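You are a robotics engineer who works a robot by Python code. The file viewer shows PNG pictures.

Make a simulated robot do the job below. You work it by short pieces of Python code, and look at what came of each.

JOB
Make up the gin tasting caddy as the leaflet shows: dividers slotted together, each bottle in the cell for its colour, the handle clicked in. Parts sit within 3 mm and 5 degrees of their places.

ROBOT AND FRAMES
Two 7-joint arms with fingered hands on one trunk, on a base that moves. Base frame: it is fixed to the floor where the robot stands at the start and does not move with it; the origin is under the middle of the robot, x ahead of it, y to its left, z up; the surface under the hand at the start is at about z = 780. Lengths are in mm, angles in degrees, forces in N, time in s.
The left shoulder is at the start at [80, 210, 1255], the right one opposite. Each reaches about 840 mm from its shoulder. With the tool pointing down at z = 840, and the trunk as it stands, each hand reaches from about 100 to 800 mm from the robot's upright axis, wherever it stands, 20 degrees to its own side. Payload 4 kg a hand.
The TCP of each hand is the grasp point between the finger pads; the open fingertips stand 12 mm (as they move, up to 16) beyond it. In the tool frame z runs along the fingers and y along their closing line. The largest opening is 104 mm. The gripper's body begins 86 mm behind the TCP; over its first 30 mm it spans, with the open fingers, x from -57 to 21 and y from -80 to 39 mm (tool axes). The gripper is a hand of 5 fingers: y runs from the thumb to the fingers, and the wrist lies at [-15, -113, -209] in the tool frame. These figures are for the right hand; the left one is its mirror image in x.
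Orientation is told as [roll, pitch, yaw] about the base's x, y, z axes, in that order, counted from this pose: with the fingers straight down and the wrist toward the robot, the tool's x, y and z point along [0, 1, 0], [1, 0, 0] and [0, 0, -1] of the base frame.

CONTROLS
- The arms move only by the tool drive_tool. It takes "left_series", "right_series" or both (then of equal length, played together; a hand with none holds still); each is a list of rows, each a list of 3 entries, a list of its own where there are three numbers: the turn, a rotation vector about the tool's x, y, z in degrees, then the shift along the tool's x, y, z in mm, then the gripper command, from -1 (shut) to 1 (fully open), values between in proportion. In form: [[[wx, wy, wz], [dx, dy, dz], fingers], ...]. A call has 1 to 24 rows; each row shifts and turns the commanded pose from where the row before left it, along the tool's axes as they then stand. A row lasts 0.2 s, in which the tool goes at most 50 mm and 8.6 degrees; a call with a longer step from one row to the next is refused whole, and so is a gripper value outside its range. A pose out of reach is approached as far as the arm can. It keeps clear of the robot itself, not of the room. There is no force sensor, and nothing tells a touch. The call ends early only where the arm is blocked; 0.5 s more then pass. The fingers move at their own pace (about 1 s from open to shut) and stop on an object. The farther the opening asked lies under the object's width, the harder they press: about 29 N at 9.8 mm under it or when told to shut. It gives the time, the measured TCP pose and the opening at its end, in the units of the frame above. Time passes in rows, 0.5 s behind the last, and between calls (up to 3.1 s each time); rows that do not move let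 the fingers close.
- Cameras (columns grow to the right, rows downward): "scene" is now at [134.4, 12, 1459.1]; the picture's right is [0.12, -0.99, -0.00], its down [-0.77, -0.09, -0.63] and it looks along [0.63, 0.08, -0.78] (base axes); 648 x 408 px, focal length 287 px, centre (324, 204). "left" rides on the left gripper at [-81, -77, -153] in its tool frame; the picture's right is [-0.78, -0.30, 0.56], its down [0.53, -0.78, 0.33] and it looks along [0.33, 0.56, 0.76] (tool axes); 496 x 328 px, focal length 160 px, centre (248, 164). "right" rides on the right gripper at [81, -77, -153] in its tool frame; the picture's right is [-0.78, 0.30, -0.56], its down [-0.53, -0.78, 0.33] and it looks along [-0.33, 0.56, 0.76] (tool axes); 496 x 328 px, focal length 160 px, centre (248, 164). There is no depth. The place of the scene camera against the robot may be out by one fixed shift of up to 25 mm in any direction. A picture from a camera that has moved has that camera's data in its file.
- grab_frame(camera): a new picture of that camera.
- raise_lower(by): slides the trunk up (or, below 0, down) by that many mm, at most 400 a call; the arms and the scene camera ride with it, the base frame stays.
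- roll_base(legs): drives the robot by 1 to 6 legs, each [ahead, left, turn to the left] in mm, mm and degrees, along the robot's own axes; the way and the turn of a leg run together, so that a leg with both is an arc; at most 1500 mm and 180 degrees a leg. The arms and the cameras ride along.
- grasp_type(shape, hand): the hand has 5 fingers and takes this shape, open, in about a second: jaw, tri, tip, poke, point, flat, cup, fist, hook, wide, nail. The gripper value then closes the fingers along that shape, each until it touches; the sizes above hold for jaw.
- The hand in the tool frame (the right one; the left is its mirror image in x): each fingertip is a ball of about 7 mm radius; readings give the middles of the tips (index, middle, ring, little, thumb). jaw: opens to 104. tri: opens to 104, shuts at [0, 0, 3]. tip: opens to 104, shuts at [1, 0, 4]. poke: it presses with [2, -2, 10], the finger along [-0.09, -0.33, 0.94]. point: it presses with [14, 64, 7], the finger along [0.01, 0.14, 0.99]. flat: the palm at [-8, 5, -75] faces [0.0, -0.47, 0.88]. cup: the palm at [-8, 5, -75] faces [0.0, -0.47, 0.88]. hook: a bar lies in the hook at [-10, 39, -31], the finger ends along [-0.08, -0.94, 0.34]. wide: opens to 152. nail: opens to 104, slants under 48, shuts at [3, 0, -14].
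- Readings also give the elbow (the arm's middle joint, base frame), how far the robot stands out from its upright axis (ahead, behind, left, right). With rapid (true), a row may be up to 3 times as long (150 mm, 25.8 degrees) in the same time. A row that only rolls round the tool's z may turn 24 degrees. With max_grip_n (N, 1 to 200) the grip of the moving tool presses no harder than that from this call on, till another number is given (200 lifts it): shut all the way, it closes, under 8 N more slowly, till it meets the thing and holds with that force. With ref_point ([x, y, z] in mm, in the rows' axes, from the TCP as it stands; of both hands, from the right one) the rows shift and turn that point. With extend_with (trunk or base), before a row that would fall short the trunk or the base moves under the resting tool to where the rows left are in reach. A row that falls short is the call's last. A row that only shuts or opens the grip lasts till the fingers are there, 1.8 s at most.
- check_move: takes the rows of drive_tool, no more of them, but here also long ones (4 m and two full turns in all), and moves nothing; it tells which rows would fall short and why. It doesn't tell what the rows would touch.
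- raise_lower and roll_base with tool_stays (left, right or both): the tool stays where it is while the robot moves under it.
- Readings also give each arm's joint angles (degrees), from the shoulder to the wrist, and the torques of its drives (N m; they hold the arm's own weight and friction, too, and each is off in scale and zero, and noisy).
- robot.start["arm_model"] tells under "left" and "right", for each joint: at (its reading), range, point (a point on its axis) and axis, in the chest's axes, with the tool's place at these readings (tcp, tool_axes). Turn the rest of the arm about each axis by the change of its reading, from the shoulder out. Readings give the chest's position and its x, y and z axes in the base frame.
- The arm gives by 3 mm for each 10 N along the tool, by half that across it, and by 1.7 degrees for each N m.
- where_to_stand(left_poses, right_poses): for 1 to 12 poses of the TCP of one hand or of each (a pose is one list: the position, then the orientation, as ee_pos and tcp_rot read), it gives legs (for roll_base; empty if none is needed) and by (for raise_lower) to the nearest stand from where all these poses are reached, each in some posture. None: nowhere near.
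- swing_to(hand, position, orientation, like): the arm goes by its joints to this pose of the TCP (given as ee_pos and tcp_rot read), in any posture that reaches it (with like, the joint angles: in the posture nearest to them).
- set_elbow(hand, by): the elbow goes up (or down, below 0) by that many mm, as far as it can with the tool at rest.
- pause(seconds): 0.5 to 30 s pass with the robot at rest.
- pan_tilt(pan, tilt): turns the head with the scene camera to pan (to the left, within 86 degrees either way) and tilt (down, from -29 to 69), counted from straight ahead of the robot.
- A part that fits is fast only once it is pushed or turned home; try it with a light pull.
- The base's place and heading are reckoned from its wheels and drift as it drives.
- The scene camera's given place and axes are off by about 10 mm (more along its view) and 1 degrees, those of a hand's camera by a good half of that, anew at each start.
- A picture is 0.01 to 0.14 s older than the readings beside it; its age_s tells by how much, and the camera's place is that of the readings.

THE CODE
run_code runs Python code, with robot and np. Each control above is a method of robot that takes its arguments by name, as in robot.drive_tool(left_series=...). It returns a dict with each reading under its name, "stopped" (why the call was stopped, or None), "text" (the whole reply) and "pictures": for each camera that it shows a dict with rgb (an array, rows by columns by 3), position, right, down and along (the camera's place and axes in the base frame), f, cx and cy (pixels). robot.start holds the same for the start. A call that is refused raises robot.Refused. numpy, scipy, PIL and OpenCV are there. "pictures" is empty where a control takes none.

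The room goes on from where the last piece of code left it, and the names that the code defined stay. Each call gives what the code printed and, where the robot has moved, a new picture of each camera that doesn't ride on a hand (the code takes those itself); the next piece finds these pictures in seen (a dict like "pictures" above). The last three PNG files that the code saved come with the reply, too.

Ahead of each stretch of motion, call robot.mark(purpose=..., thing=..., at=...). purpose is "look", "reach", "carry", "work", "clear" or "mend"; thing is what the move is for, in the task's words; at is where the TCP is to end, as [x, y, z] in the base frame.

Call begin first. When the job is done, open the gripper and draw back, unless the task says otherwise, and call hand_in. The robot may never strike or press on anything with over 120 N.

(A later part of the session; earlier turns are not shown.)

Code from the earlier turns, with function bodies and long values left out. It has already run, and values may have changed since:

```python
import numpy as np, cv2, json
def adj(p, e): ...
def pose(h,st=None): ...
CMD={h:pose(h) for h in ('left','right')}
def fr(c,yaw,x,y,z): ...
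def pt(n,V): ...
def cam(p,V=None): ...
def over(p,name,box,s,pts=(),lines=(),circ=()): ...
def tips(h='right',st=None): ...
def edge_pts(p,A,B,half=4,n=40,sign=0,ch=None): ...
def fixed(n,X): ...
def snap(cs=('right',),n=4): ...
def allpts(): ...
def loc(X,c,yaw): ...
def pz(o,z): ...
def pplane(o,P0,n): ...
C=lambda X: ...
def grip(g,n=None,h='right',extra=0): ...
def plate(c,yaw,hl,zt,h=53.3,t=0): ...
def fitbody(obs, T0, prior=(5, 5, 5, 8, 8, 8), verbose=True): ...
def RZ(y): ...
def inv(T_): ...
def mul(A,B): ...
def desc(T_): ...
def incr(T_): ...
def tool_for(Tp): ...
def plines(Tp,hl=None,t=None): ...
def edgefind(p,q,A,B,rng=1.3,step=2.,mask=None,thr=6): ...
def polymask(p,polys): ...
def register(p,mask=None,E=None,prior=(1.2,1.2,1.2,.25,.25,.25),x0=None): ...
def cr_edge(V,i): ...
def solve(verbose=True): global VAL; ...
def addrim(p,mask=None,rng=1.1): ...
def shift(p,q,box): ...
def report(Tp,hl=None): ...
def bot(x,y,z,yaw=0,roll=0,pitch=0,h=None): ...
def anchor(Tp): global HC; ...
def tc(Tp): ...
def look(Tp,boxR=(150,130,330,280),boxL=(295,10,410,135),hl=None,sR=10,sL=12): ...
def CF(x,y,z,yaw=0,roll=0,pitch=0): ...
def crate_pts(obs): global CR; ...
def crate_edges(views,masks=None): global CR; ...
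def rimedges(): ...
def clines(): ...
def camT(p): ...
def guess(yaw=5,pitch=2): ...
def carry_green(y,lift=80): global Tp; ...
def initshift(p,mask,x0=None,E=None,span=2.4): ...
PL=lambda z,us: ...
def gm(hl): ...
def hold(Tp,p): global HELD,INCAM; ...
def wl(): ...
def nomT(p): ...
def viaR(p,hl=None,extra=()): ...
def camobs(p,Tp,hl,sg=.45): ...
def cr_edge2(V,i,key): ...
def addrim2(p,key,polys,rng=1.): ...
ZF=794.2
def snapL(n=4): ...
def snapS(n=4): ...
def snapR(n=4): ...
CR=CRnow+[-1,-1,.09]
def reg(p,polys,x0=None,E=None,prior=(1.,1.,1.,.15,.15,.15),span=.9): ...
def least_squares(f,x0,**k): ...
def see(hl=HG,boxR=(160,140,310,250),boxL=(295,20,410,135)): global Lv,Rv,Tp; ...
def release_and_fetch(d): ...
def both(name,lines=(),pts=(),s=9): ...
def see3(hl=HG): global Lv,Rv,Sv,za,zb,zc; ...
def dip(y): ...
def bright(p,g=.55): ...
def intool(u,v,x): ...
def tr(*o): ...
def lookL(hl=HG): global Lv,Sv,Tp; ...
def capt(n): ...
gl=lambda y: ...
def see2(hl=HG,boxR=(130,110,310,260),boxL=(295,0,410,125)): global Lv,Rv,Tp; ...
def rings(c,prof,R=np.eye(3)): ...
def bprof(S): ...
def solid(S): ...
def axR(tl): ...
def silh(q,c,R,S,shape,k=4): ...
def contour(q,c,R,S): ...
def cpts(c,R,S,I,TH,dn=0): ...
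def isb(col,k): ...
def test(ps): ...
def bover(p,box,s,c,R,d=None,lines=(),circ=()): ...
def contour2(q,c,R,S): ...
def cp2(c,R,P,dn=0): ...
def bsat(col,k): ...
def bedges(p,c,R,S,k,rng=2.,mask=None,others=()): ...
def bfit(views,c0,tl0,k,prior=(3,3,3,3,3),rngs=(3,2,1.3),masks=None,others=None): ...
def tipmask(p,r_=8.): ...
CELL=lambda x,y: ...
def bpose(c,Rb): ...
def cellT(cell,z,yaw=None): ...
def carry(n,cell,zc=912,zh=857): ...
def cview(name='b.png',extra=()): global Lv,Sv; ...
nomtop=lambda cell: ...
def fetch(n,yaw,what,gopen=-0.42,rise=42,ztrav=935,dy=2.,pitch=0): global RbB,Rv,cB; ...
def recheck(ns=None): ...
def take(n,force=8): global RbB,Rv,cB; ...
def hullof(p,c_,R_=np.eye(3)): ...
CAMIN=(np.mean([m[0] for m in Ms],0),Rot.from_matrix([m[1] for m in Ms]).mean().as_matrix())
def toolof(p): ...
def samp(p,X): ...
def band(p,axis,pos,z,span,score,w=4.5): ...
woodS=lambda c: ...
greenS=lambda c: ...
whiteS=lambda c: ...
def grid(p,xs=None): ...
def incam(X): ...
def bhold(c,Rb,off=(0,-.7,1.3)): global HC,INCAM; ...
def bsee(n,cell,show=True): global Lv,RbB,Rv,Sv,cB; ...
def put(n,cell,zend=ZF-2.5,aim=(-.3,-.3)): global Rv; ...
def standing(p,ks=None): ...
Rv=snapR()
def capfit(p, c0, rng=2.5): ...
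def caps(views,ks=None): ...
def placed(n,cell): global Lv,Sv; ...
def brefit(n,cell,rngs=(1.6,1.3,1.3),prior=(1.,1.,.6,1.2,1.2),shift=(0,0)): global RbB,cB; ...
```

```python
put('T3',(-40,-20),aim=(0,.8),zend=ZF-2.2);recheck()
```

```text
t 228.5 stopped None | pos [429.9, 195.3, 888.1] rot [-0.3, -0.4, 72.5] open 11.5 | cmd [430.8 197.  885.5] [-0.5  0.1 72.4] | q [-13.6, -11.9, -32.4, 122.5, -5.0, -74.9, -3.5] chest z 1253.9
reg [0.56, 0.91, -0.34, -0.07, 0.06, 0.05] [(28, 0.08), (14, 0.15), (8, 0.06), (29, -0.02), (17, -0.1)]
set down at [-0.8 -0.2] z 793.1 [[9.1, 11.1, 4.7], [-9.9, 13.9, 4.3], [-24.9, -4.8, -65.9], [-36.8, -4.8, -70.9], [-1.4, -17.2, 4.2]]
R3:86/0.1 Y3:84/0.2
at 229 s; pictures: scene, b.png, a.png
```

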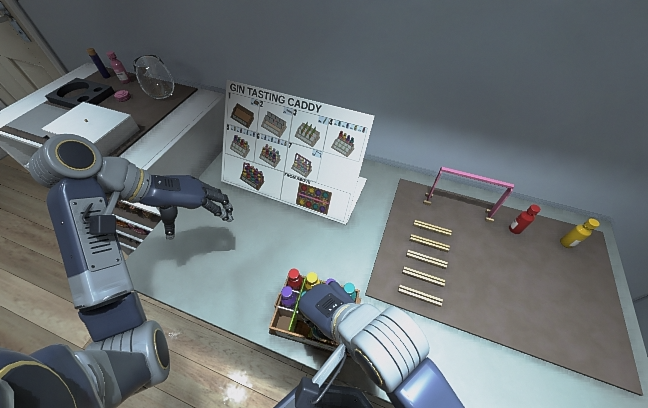

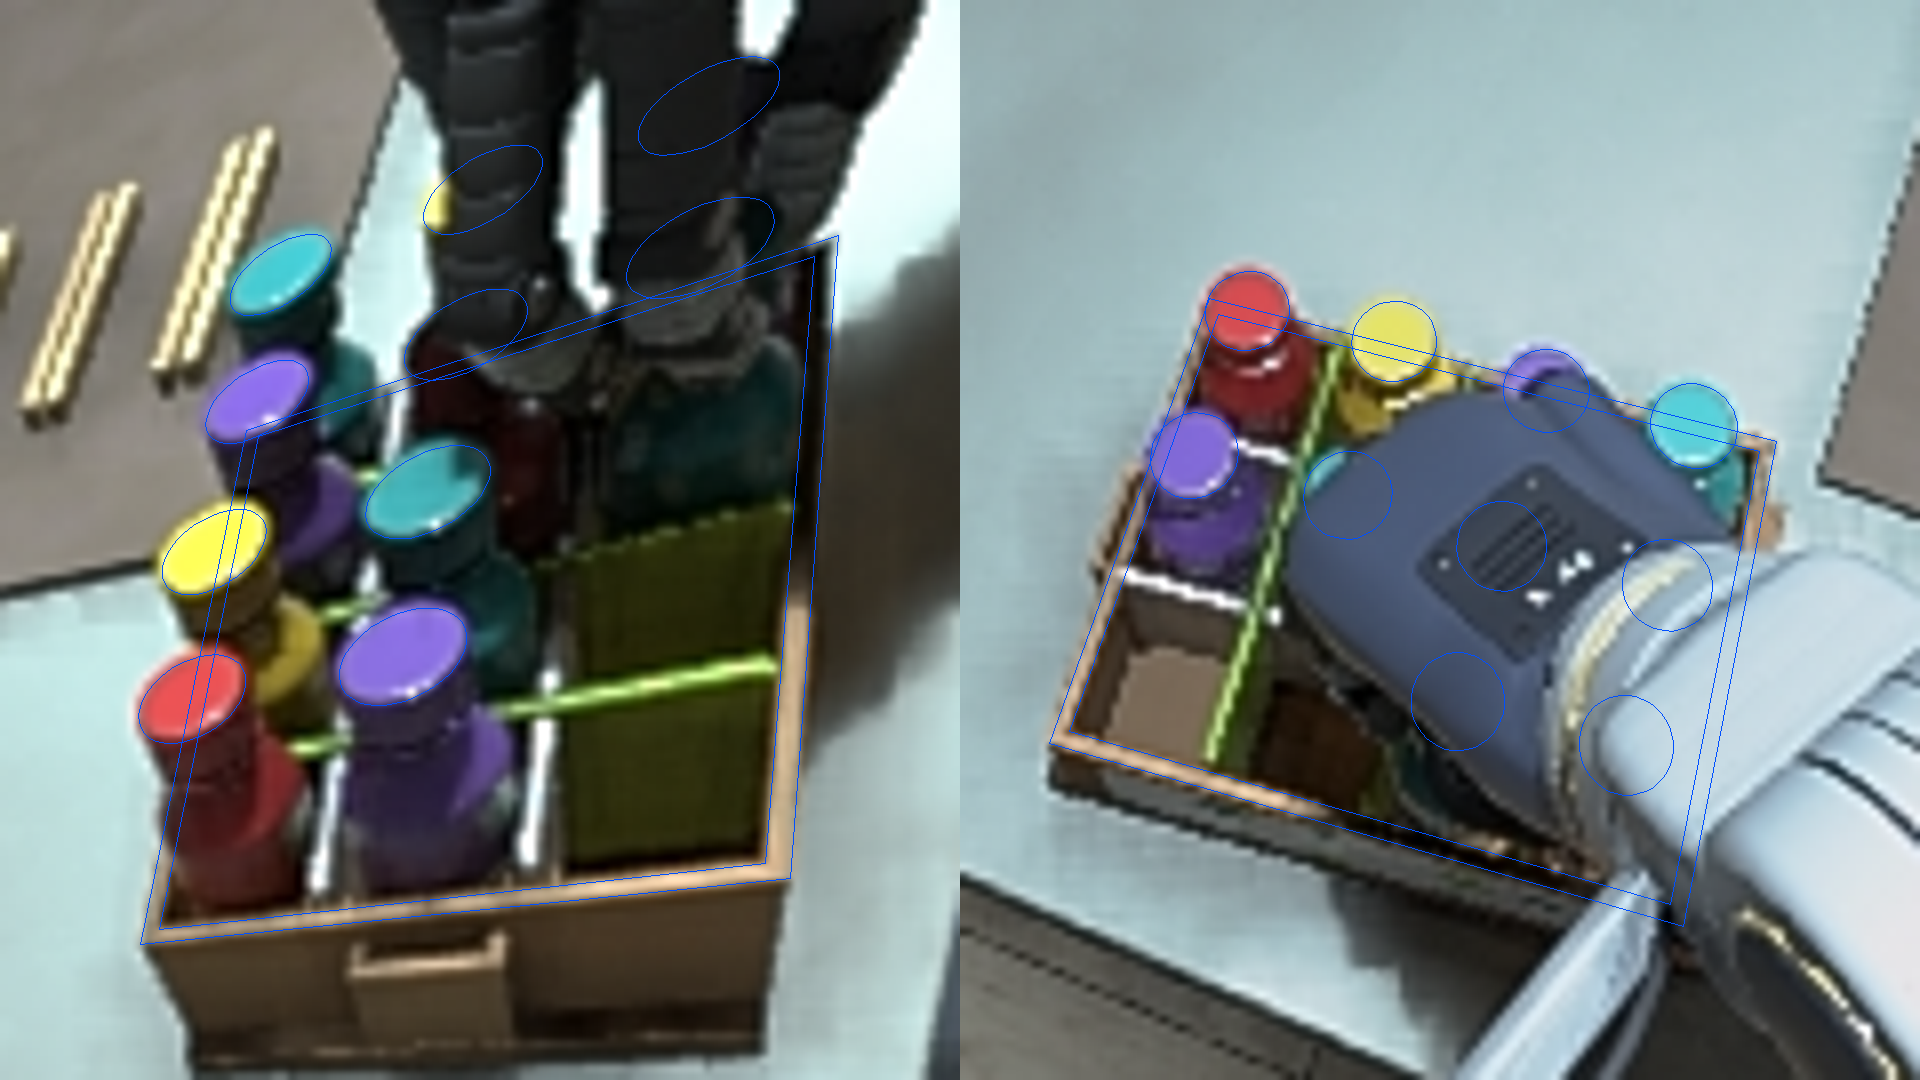

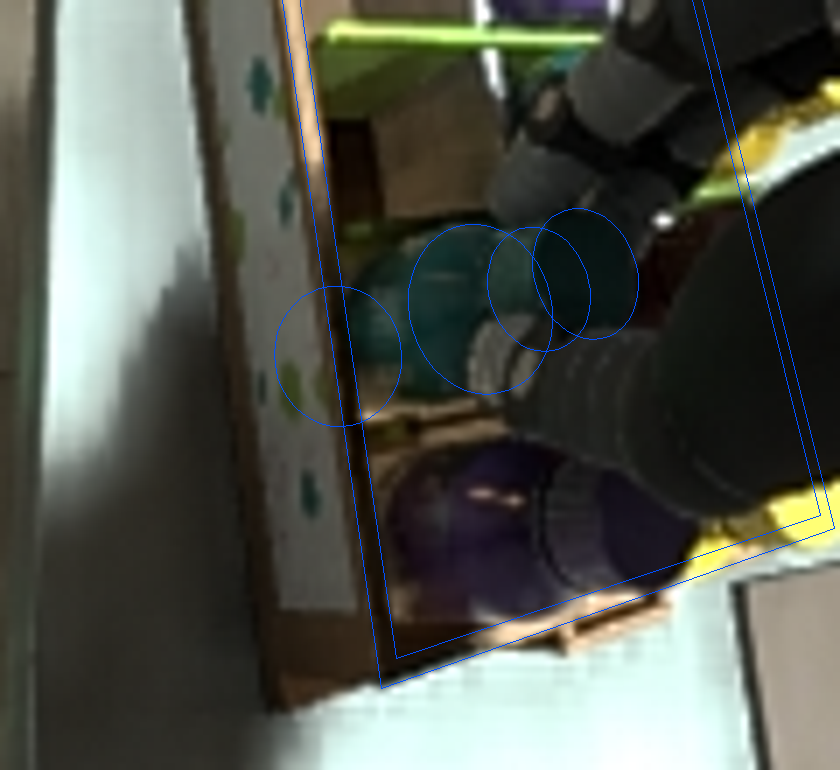

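```python
fetch('R3',8,'teal bottle',dy=0.3,ztrav=948);placed('T3',(-40,-20));R_r3=Rv
```

```text
t 230.0 stopped None | pos [430.2, 195.3, 886.7] rot [-0.7, 0.0, 72.4] open 31.1 | cmd [430.8 197.  885.5] [-0.5  0.1 72.4] | q [-13.7, -11.6, -32.7, 122.3, -5.5, -75.3, -3.1] chest z 1253.8
[[8.6, 22.0, 3.8], [-8.9, 23.7, 4.0], [-25.8, -7.0, -57.7], [-37.3, -8.1, -64.4], [0.0, -23.4, 3.1]]
t 235.2 stopped None | pos [947.4, -109.4, 883.5] rot [0.3, -0.1, 8.3] open 37.4 | cmd [ 947.  -108.   883.5] [0. 0. 8.] | q [27.8, 41.6, 4.0, 59.5, 6.5, -64.9, -14.5] chest z 1254.9
fit n [81] foot pts [15] med px 0.35 sd [0.19, 0.17, 0.18, 0.01, 0.01]
moved [ 1.1 -0.7  0. ] cap in tool [ 1.7  1.  -3.7]
reg [0.18, 0.13, -0.26, -0.06, 0.05, -0.01] [(21, -0.09), (11, 0.01), (7, 0.08), (25, 0.11), (8, 0.15)]
reg [0.21, -0.21, 0.11, -0.02, -0.0, -0.06] [(2, -0.06), (14, 0.1), (14, 0.2), (4, -0.16), (1, 0.03), (37, -0.06), (18, -0.19)]
   T (40, -60) [-0.3 -0.4] r10.9 | [-0.3  0.3] r11.1
   P (40, -20) [-0.6 -2. ] r11.1 | [-1.  -1.6] r11.0
   Y (40, 20) [ 2.  -0.4] r11.1 | [ 2.2 -0.5] r11.1
   R (40, 60) [ 0.5 -1.4] r11.0 | [ 0.2 -0.7] r10.9
   Y (0, -60) [-0.7 -2.2] r11.0 | [-0.6 -1.4] r10.7
   R (0, -20) [-1.6 -1.1] r10.8 | [-1.8 -0.3] r10.7
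   T (0, 20) [ 0.6 -0.8] r10.8 | [ 0.7 -0.4] r11.0
   P (0, 60) [ 0.5 -1. ] r10.7 | [ 0.4 -0.2] r11.0
   P (-40, -60) [ 0.9 -0.5] r10.4 | [1.3 0.1] r10.9
   T (-40, -20) [-1.   0.9] r10.6 | [-1.1  0.9] r11.1
at 235 s; pictures: scene, a.png, b.png
```

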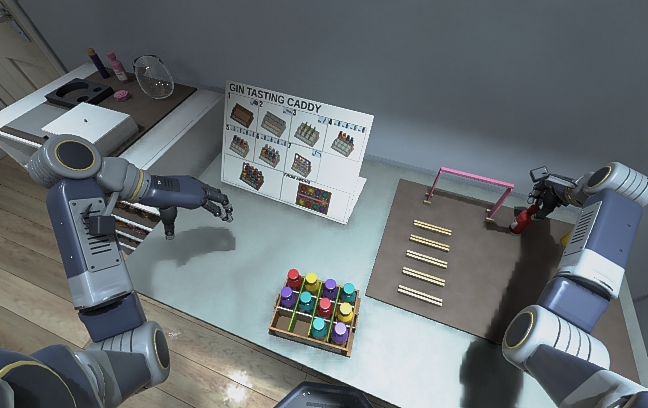

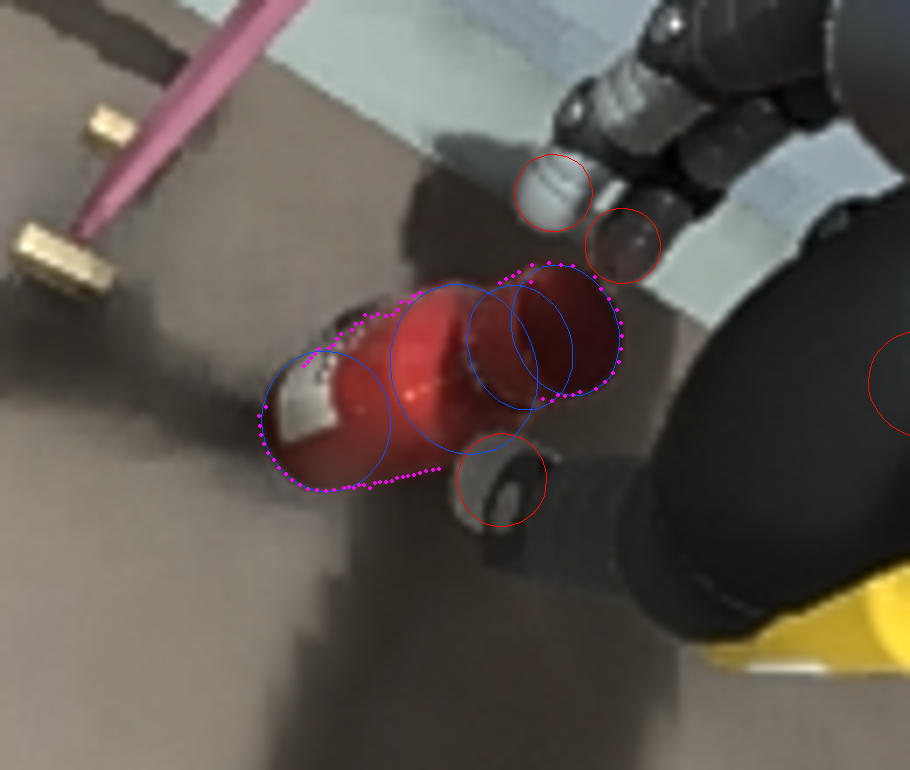

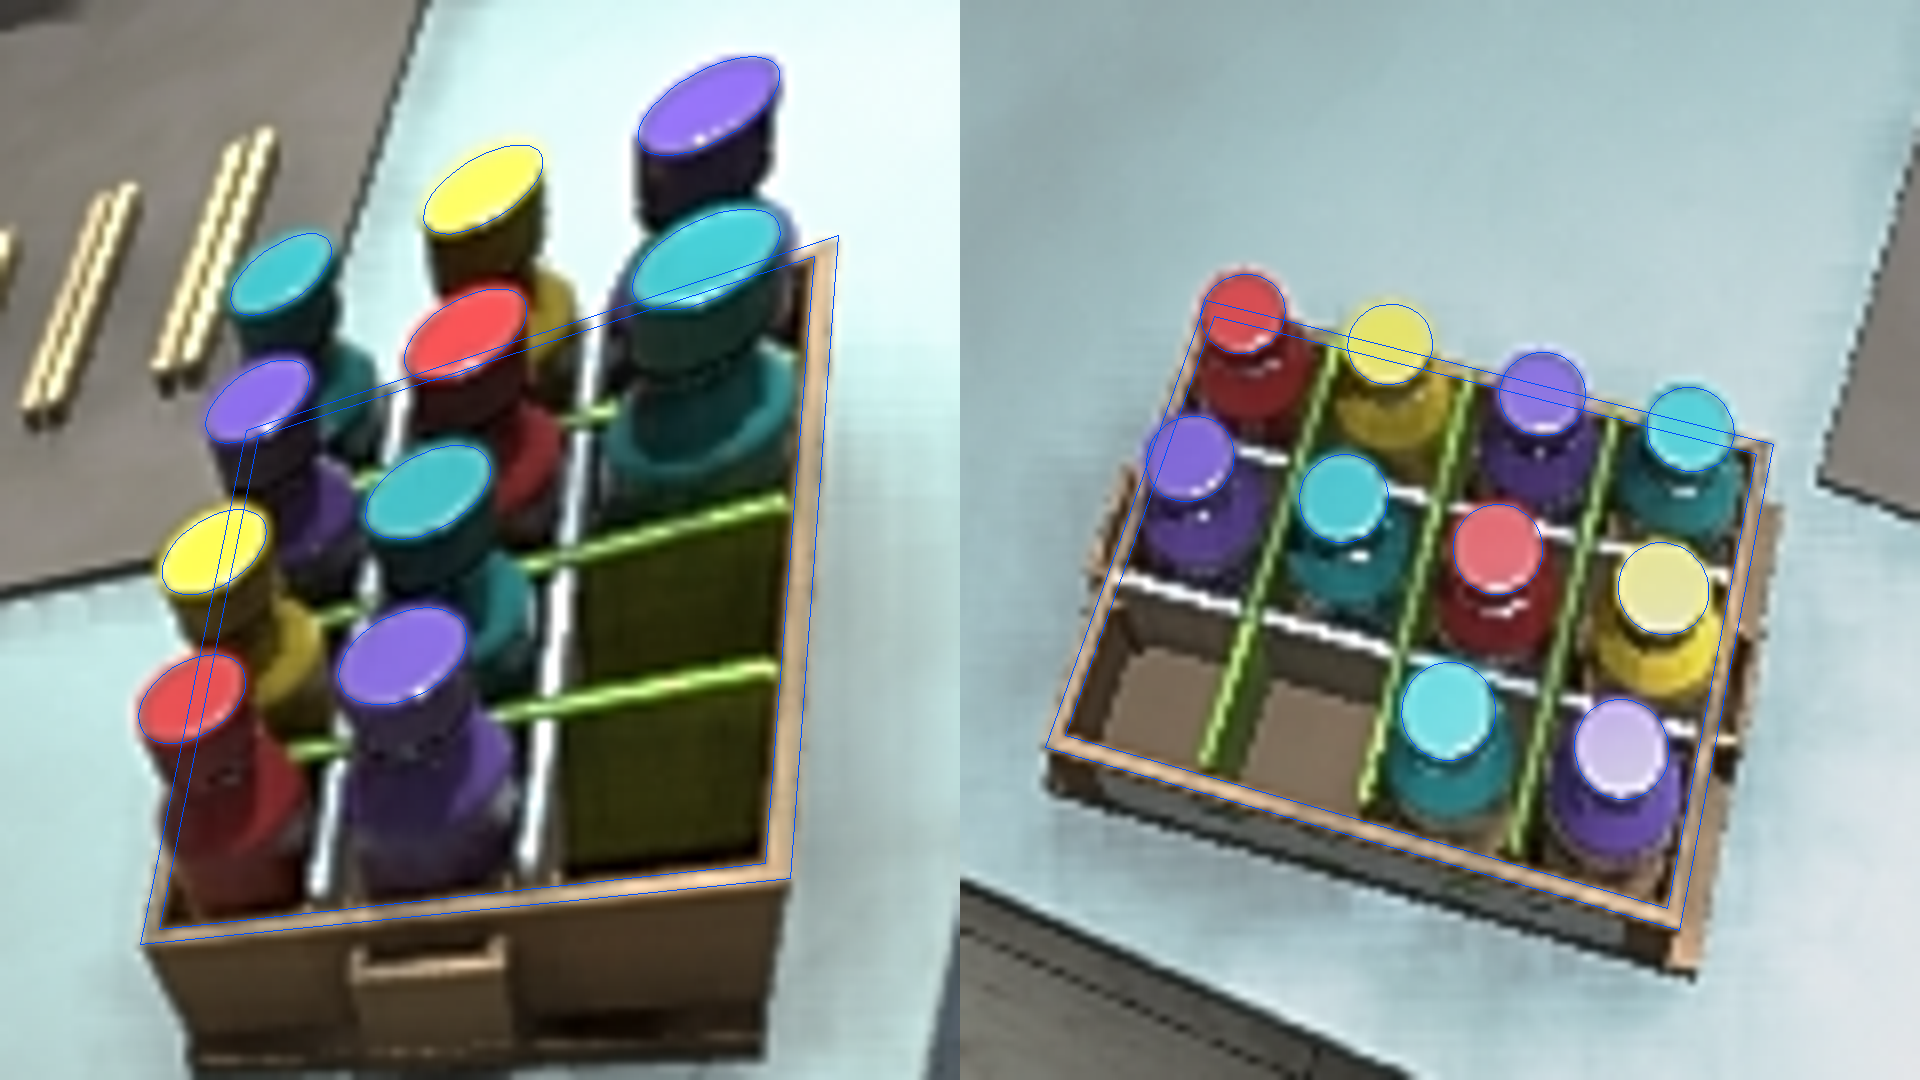

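```python
take('R3',7);carry('R3',(-40,20));bsee('R3',(-40,20),show=False);brefit('R3',(-40,20),rngs=(2,1.3,1.3))
```

```text
t 236.9 stopped None | pos [948.2, -109.5, 883.6] rot [0.3, -0.1, 8.3] open 14.9 | cmd [ 947.  -108.   883.5] [0. 0. 8.] | q [27.7, 41.7, 4.0, 59.4, 6.5, -64.8, -14.4] chest z 1254.9
[[9.0, 12.3, 3.1], [-8.7, 11.9, 3.7], [-24.2, -7.0, -59.7], [-35.7, -8.5, -64.6], [-0.2, -18.2, 2.6]]
fit n [79] foot pts [15] med px 0.32 sd [0.39, 0.31, 0.32, 0.26, 0.26]
cap in tool [ 0.9 -0.6 -3.5] lean [-0.   0.1] foot moved [0.  0.5 0.2]
t 242.2 stopped None | pos [421.9, 232.7, 951.8] rot [0.5, -0.5, 72.5] open 14.6 | cmd [422.2 234.2 951.2] [ 0.5 -0.2 72.7] | q [-22.4, 7.6, -33.0, 123.1, -1.5, -92.3, 9.7] chest z 1253.9
reg [0.01, 1.59, 2.44, -0.08, 0.02, 0.02] [(3, 0.08), (19, 0.13), (10, -0.0), (7, -0.12), (28, -0.11), (14, -0.05)]
reg [0.04, 0.22, 0.16, 0.0, 0.0, 0.08] [(2, -0.1), (12, 0.1), (9, 0.11), (3, -0.0), (28, -0.05), (17, -0.19)]
true-cmd [ 0.9 -2.2  0.7] foot as gripped [ 0.3 -1.3] z 856.4
fit n [55, 54] foot pts [8, 12] med px 0.37 sd [0.23, 0.32, 0.33, 0.22, 0.25]
foot off [-2.6 -1.2] z 857.7 top off [ 0.2 -1. ] | cap in tool [ 1.5  0.1 -4.7] [[9.0, 12.3, 3.1], [-8.7, 11.9, 3.7], [-25.3, -4.3, -65.4], [-37.6, -5.6, -70.5], [-0.2, -18.2, 2.6]]
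fit n [52, 56] foot pts [8, 12] med px 0.36 sd [0.24, 0.35, 0.33, 0.22, 0.27]
foot off [-2.5 -1.1] z 857.6 top off [ 0.2 -0.9] | cap in tool [ 1.5  0.2 -4.7]
at 242 s; pictures: scene, a.png
```

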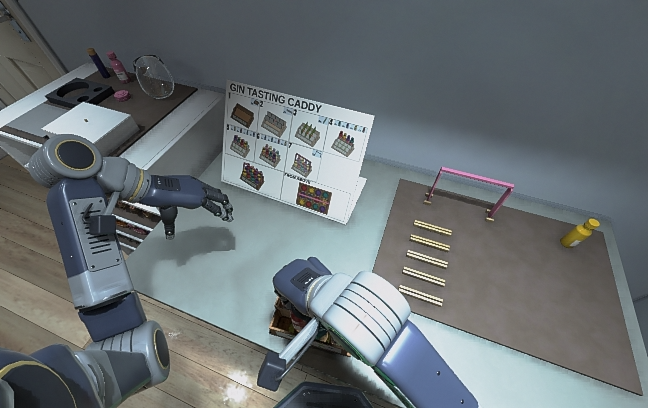

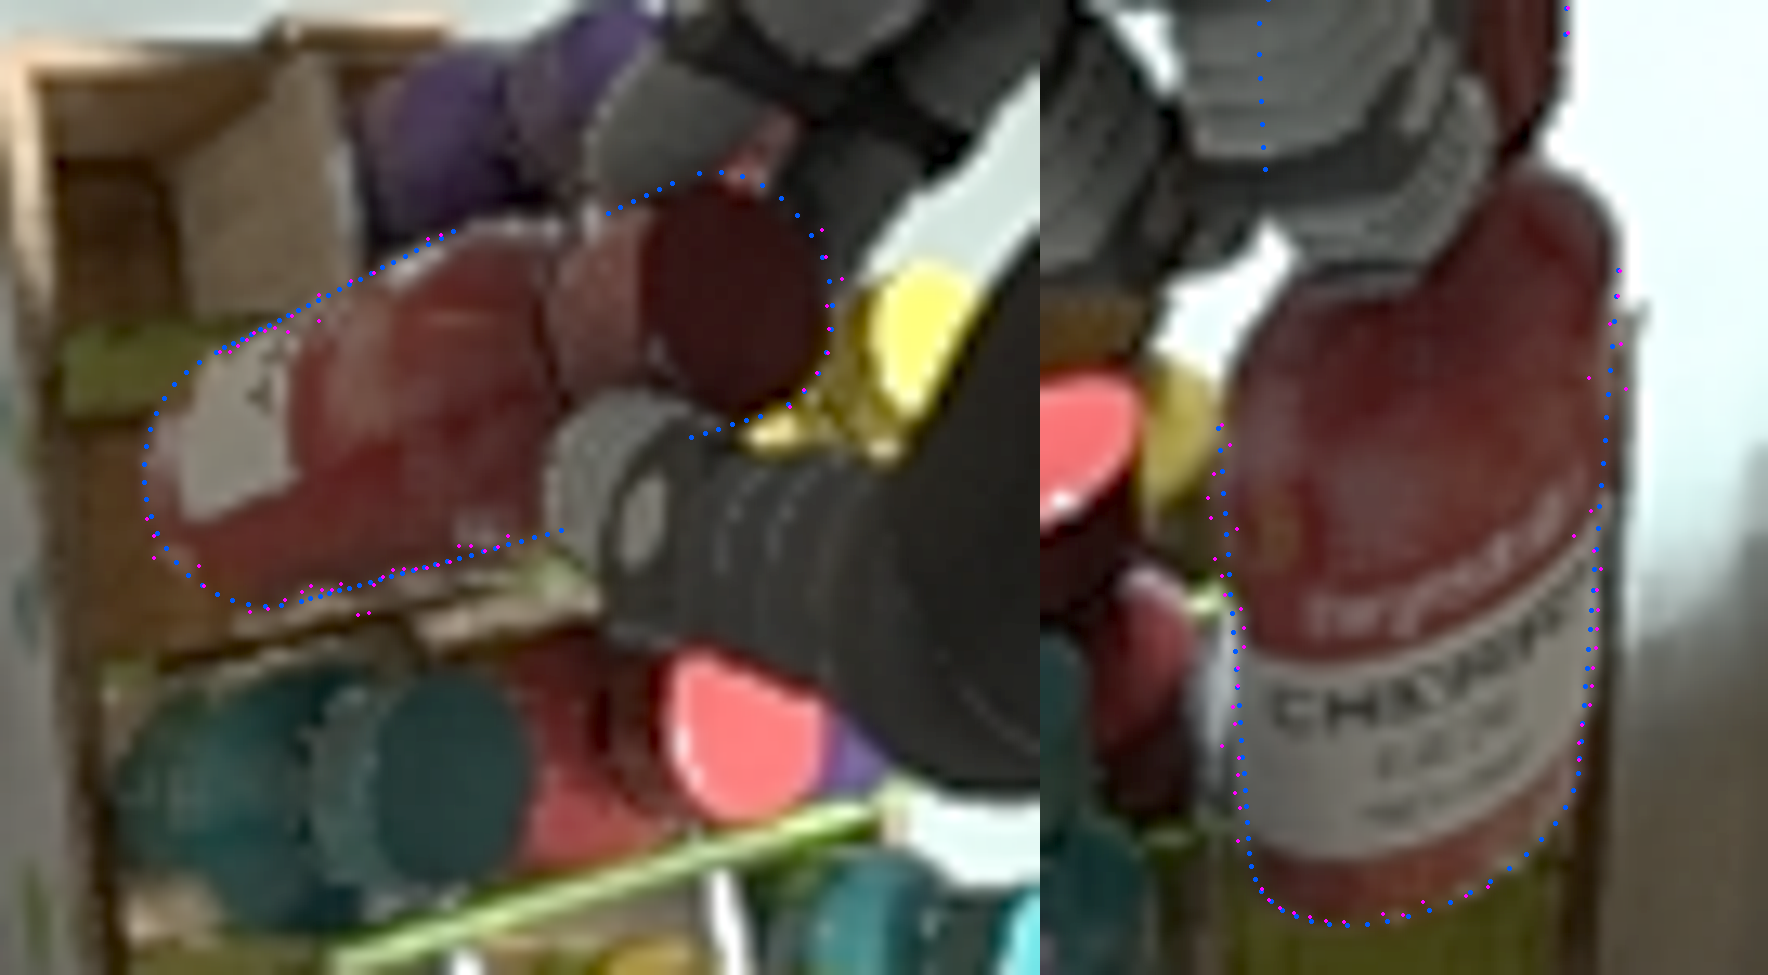

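```python
def lagfix():
    q=adj(Rv,VAL['E2']);T=mul((np.array(q['position']),np.stack([q['right'],q['down'],q['along']],1)),inv(CAMIN))
    a=[RZ(-CR[2])@(x-CMD['right'][0]) for x in(toolof(Rv)[0],T[0],pose('right')[0])];m=.5*a[0]+.25*a[1]+.25*a[2];print('lag',np.round(a,1).tolist());return (m-a[0])[:2]
d=lagfix();print(d)
put('R3',(-40,20),aim=(0+d[0],.6+d[1]),zend=ZF-2.2);recheck()
```

```text
lag [[0.9, -2.2, 0.7], [-0.5, -1.1, 3.2], [-0.7, -1.4, 0.6]]
[-0.8  0.5]
t 244.3 stopped None | pos [421.6, 232.9, 887.1] rot [-0.6, -2.0, 72.6] open 14.6 | cmd [422.1 234.7 885.1] [-0.6 -1.5 72.4] | q [-21.1, -4.4, -32.2, 117.0, -6.9, -74.3, 5.2] chest z 1253.9
reg [0.4, -0.07, -0.21, -0.01, 0.03, 0.05] [(5, 0.21), (18, 0.09), (15, 0.08), (9, -0.09), (22, -0.11), (15, -0.12)]
set down at [-0.6  0.6] z 793.4 [[8.6, 13.5, 3.9], [-8.7, 11.9, 3.7], [-25.3, -4.3, -65.4], [-37.6, -5.6, -70.5], [-0.2, -18.2, 2.6]]
Y3:84/0.2
at 244 s; pictures: scene, b.png, a.png
```

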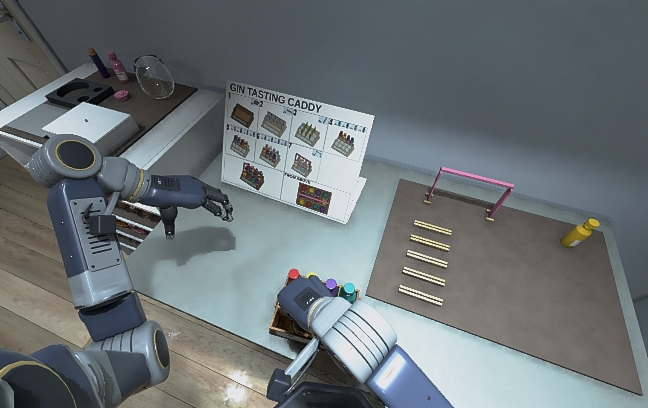

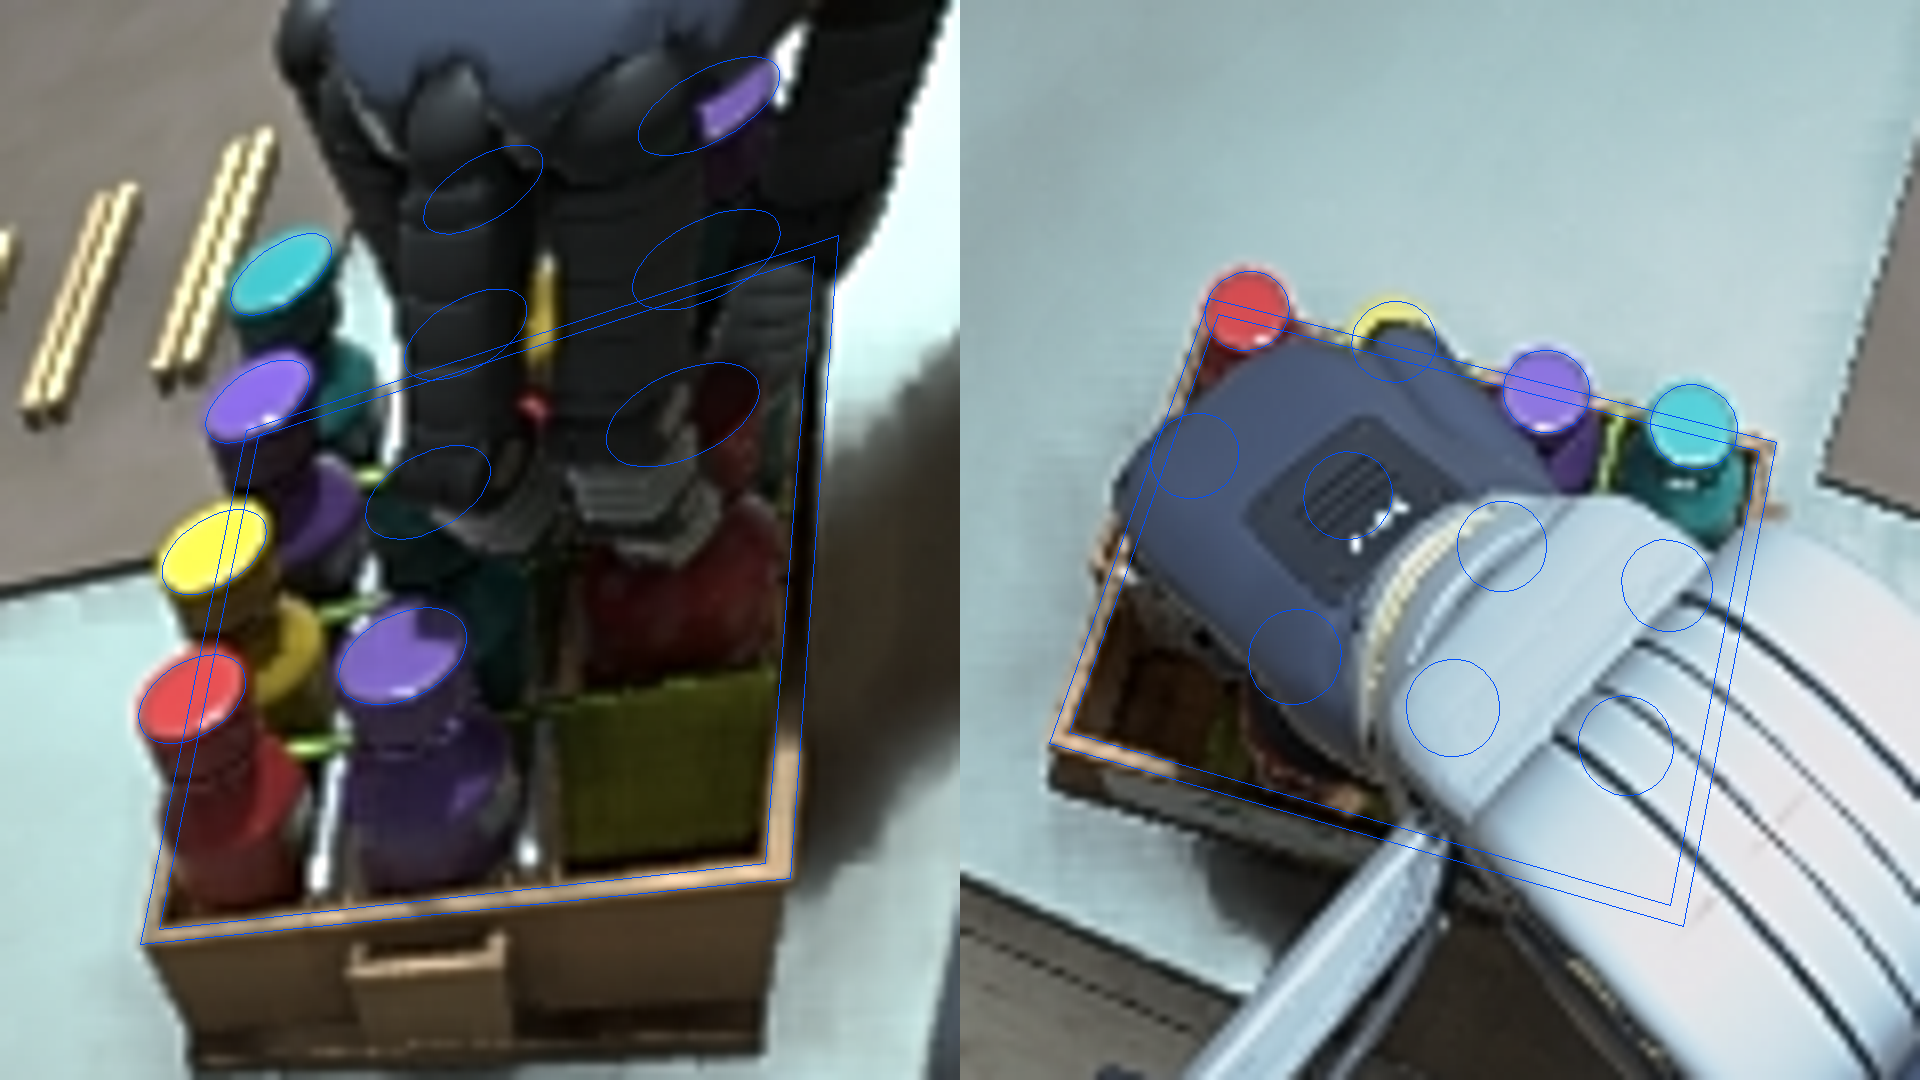

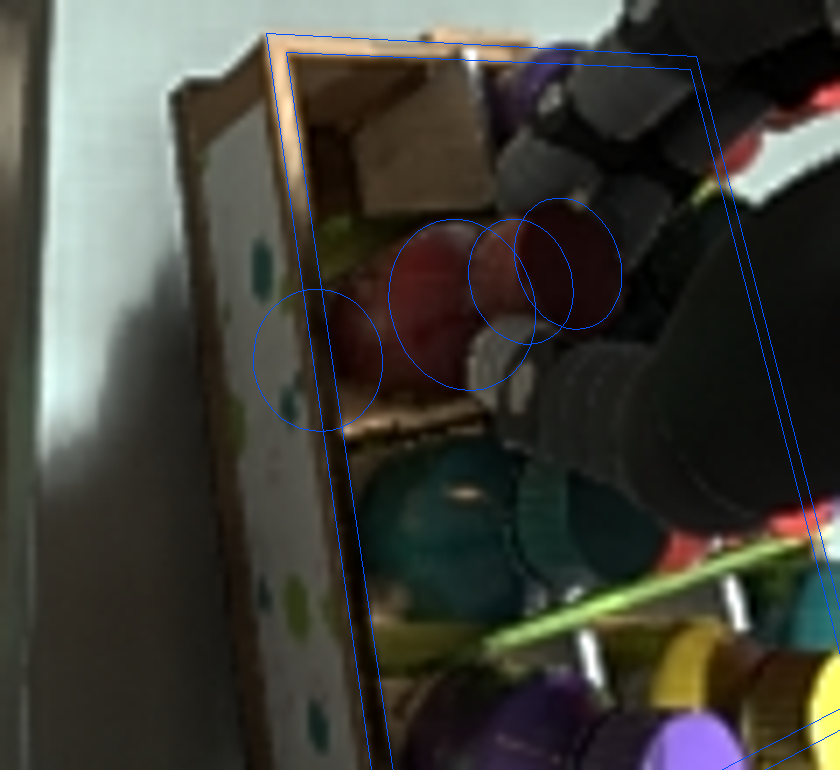

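```python
fetch('Y3',10,'red bottle',dy=0.3);placed('R3',(-40,20));R_y3=Rv
```

```text
t 245.8 stopped None | pos [421.6, 232.8, 886.7] rot [-0.6, -2.0, 72.6] open 30.8 | cmd [422.1 234.7 885.1] [-0.6 -1.5 72.4] | q [-21.1, -4.5, -32.2, 116.9, -6.8, -74.3, 5.2] chest z 1253.9
[[8.9, 22.1, 4.0], [-8.3, 22.1, 4.0], [-25.2, -6.0, -57.7], [-37.3, -7.5, -63.3], [0.6, -22.7, 3.8]]
t 251.4 stopped None | pos [975.1, -233.9, 882.5] rot [0.3, 0.1, 9.9] open 37.5 | cmd [ 974.8 -231.9  883.5] [ 0.  0. 10.] | q [38.8, 53.6, 13.5, 39.8, 10.2, -61.5, -36.0] chest z 1254.2
fit n [76] foot pts [16] med px 0.33 sd [0.22, 0.16, 0.21, 0.01, 0.01]
moved [ 0.7 -2.2  0.1] cap in tool [ 1.   1.2 -3. ]
reg [0.15, 0.21, -0.06, -0.06, 0.05, -0.01] [(11, -0.11), (11, 0.03), (2, -0.03), (4, -0.03), (17, 0.09), (7, 0.04)]
reg [0.11, -0.48, 0.35, 0.0, -0.0, -0.03] [(2, -0.06), (6, 0.24), (14, 0.2), (4, -0.21), (1, -0.08), (37, -0.07), (18, -0.14)]
   T (40, -60) [-0.3 -0.3] r10.8 | [-0.3  0.2] r11.0
   P (40, -20) [-0.7 -1.7] r11.0 | [-1.  -1.7] r10.9
   Y (40, 20) [ 1.9 -0.5] r11.0 | [ 2.3 -0.5] r11.0
   R (40, 60) [ 0.5 -1.5] r11.0 | [ 0.3 -0.7] r10.8
   Y (0, -60) [-0.7 -2.3] r11.0 | [-0.6 -1.3] r10.7
   R (0, -20) [-1.7 -0.9] r10.8 | [-1.9 -0.2] r10.7
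   T (0, 20) [ 0.5 -0.8] r10.8 | [ 0.8 -0.5] r10.9
   P (0, 60) [ 0.4 -0.8] r10.8 | [ 0.5 -0.2] r11.0
   P (-40, -60) [ 0.9 -0.6] r10.5 | [1.3 0.1] r10.9
   T (-40, -20) [-1.2  0.8] r10.7 | [-1.   1.1] r11.0
   R (-40, 20) [ 0.6 -0.7] r10.8 | [ 0.8 -0.4] r10.9
at 251 s; pictures: scene, a.png, b.png
```

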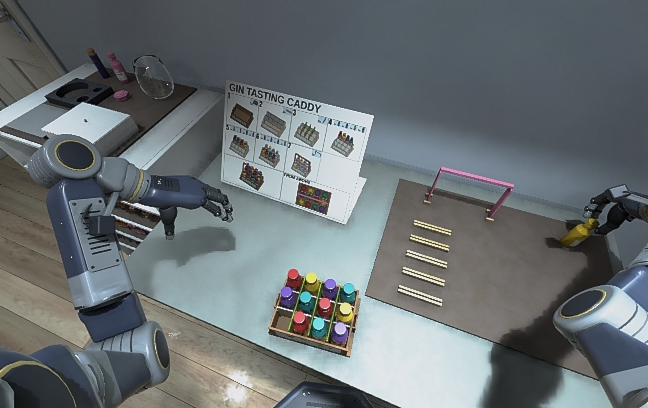

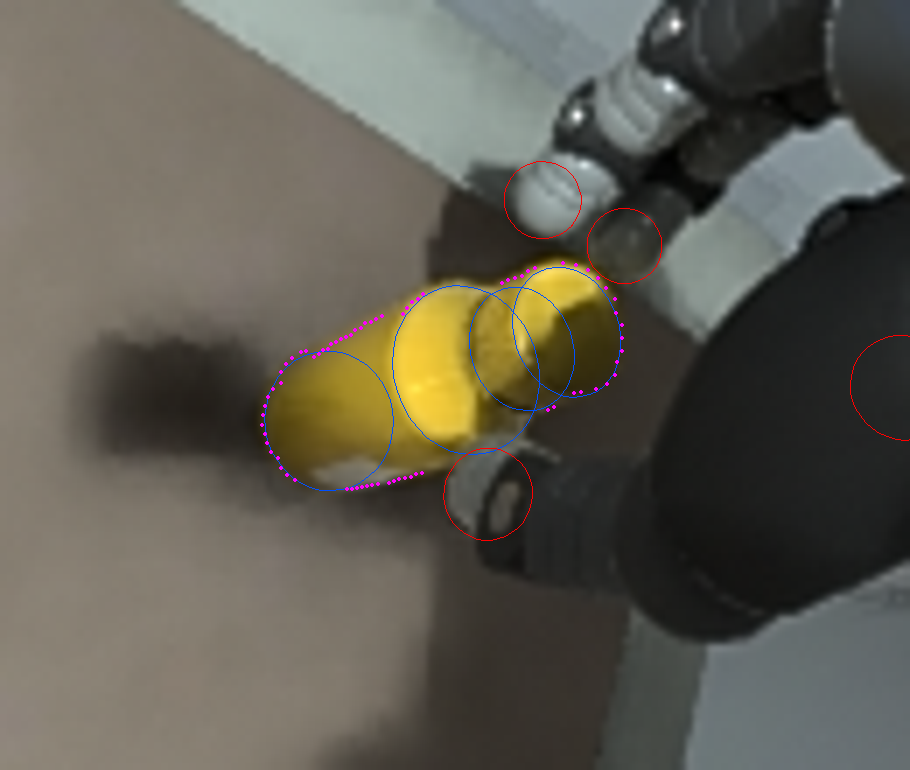

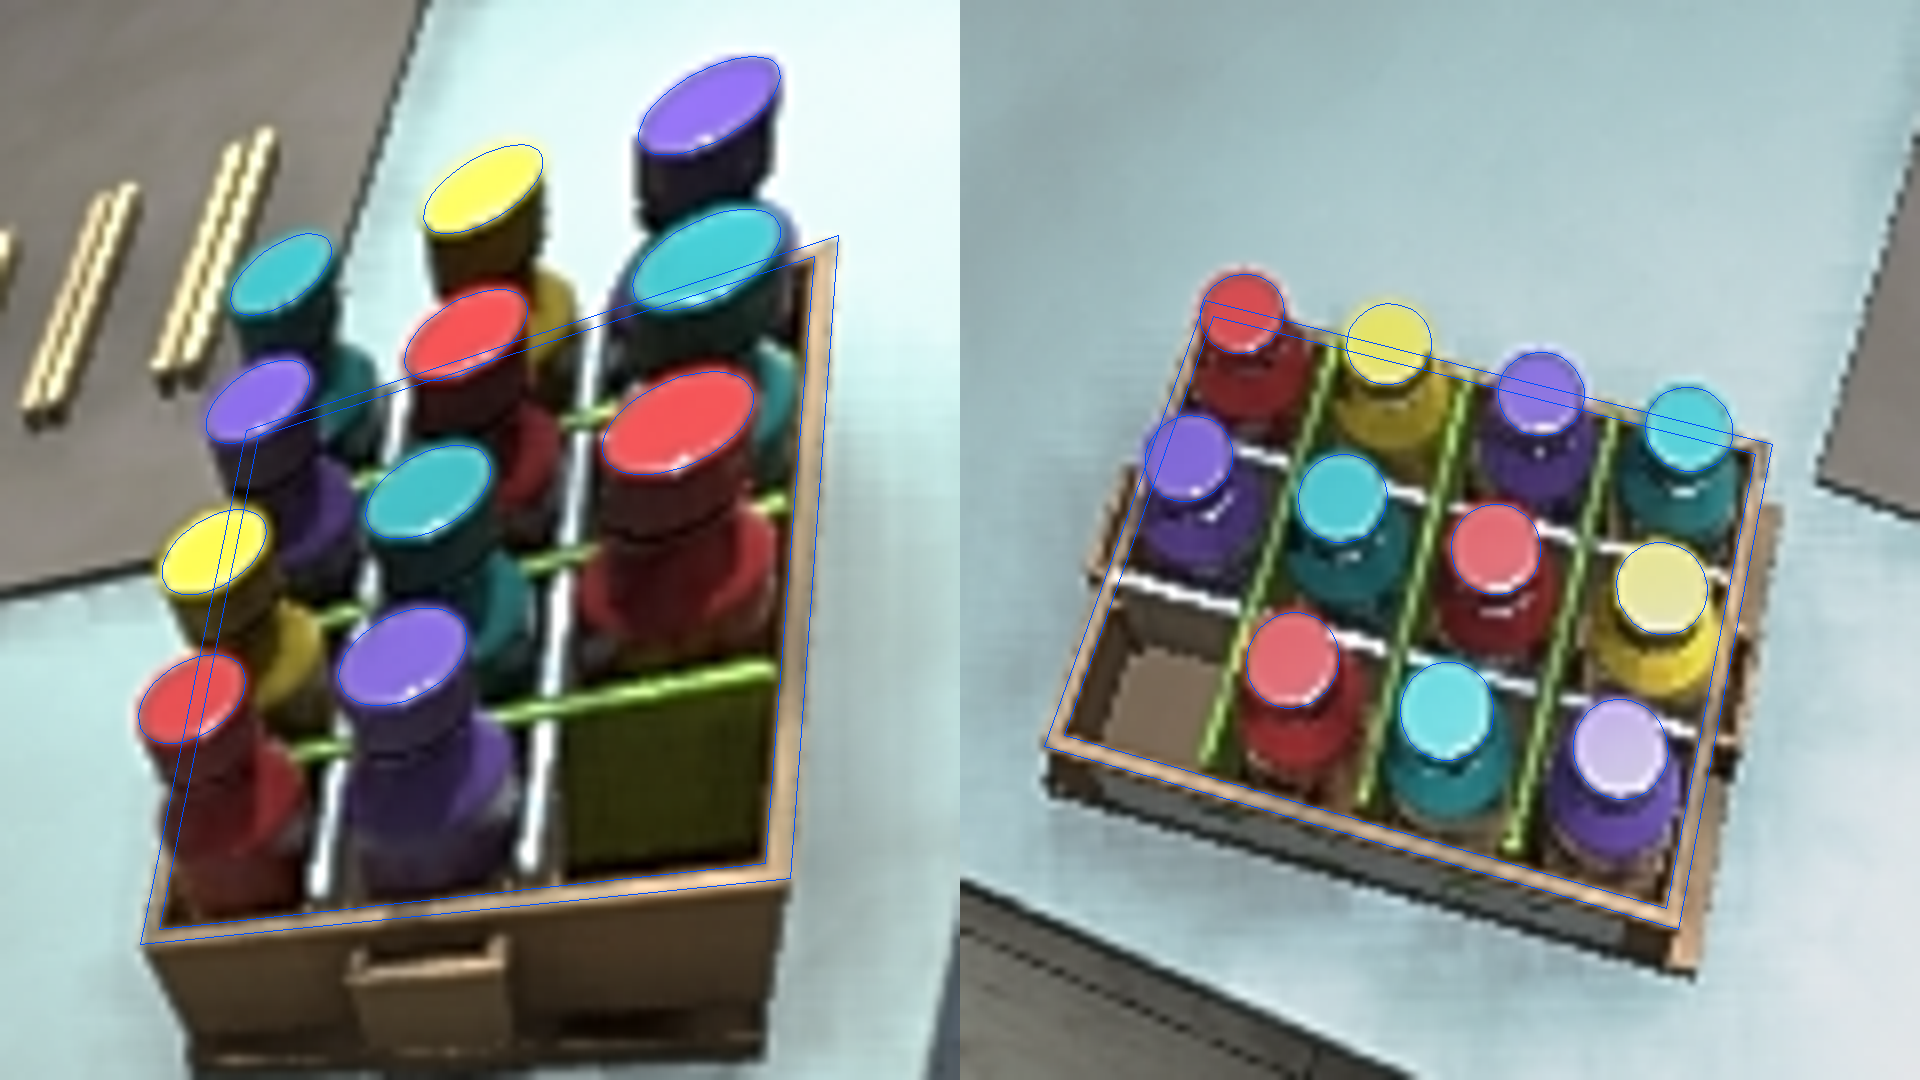

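```python
take('Y3',7);carry('Y3',(-40,60));bsee('Y3',(-40,60),show=False);brefit('Y3',(-40,60),rngs=(2,1.3,1.3));d=lagfix();print(d)
```

```text
t 252.7 stopped None | pos [975.4, -233.9, 883.0] rot [0.3, 0.0, 9.9] open 15.5 | cmd [ 974.8 -231.9  883.5] [ 0.  0. 10.] | q [38.8, 53.6, 13.5, 39.9, 10.2, -61.5, -36.0] chest z 1254.2
[[9.0, 10.1, 3.7], [-9.2, 11.8, 3.8], [-24.9, -7.3, -54.4], [-35.9, -9.0, -61.5], [0.3, -21.2, 2.8]]
fit n [76] foot pts [17] med px 0.25 sd [0.41, 0.31, 0.4, 0.26, 0.22]
cap in tool [ 0.1 -2.1 -2.8] lean [-1.3 -0.6] foot moved [-0.7 -0.4  0.3]
t 259.3 stopped None | pos [411.0, 270.5, 953.1] rot [-0.1, 1.1, 72.2] open 12.0 | cmd [409.8 274.1 951.9] [-0.1  1.4 72.3] | q [-31.6, 16.6, -30.2, 114.8, -1.9, -94.6, 16.4] chest z 1255.2
reg [0.29, 2.17, 0.5, -0.06, 0.07, 0.05] [(3, 0.1), (10, 0.17), (6, 0.14), (5, -0.1), (19, -0.12), (8, -0.31)]
reg [0.07, 0.73, -0.02, 0.0, 0.0, 0.07] [(2, -0.05), (2, 0.8), (5, -0.38), (4, 0.0), (1, 0.5), (18, -0.1), (18, 0.12)]
true-cmd [ 0.3 -3.6  1. ] foot as gripped [ 0.2 -2.9] z 856.7
fit n [71, 39] foot pts [14, 1] med px 0.21 sd [0.2, 0.2, 0.25, 0.19, 0.19]
foot off [-3.3 -3.8] z 857.5 top off [ 0.3 -2.6] | cap in tool [ 0.  -1.2 -3.5] [[8.9, 10.1, 4.5], [-9.2, 11.8, 3.8], [-24.9, -3.3, -65.3], [-36.4, -4.9, -70.6], [-0.9, -19.3, 3.6]]
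fit n [68, 45] foot pts [12, 4] med px 0.35 sd [0.21, 0.23, 0.27, 0.2, 0.22]
foot off [-2.3 -3.4] z 857.2 top off [ 0.1 -2.9] | cap in tool [ 0.  -1.6 -3.2]
lag [[0.3, -3.6, 1.0], [-0.3, -1.4, 1.9], [0.0, -3.8, 1.2]]
[-0.2  0.5]
at 259 s; pictures: scene, a.png
```

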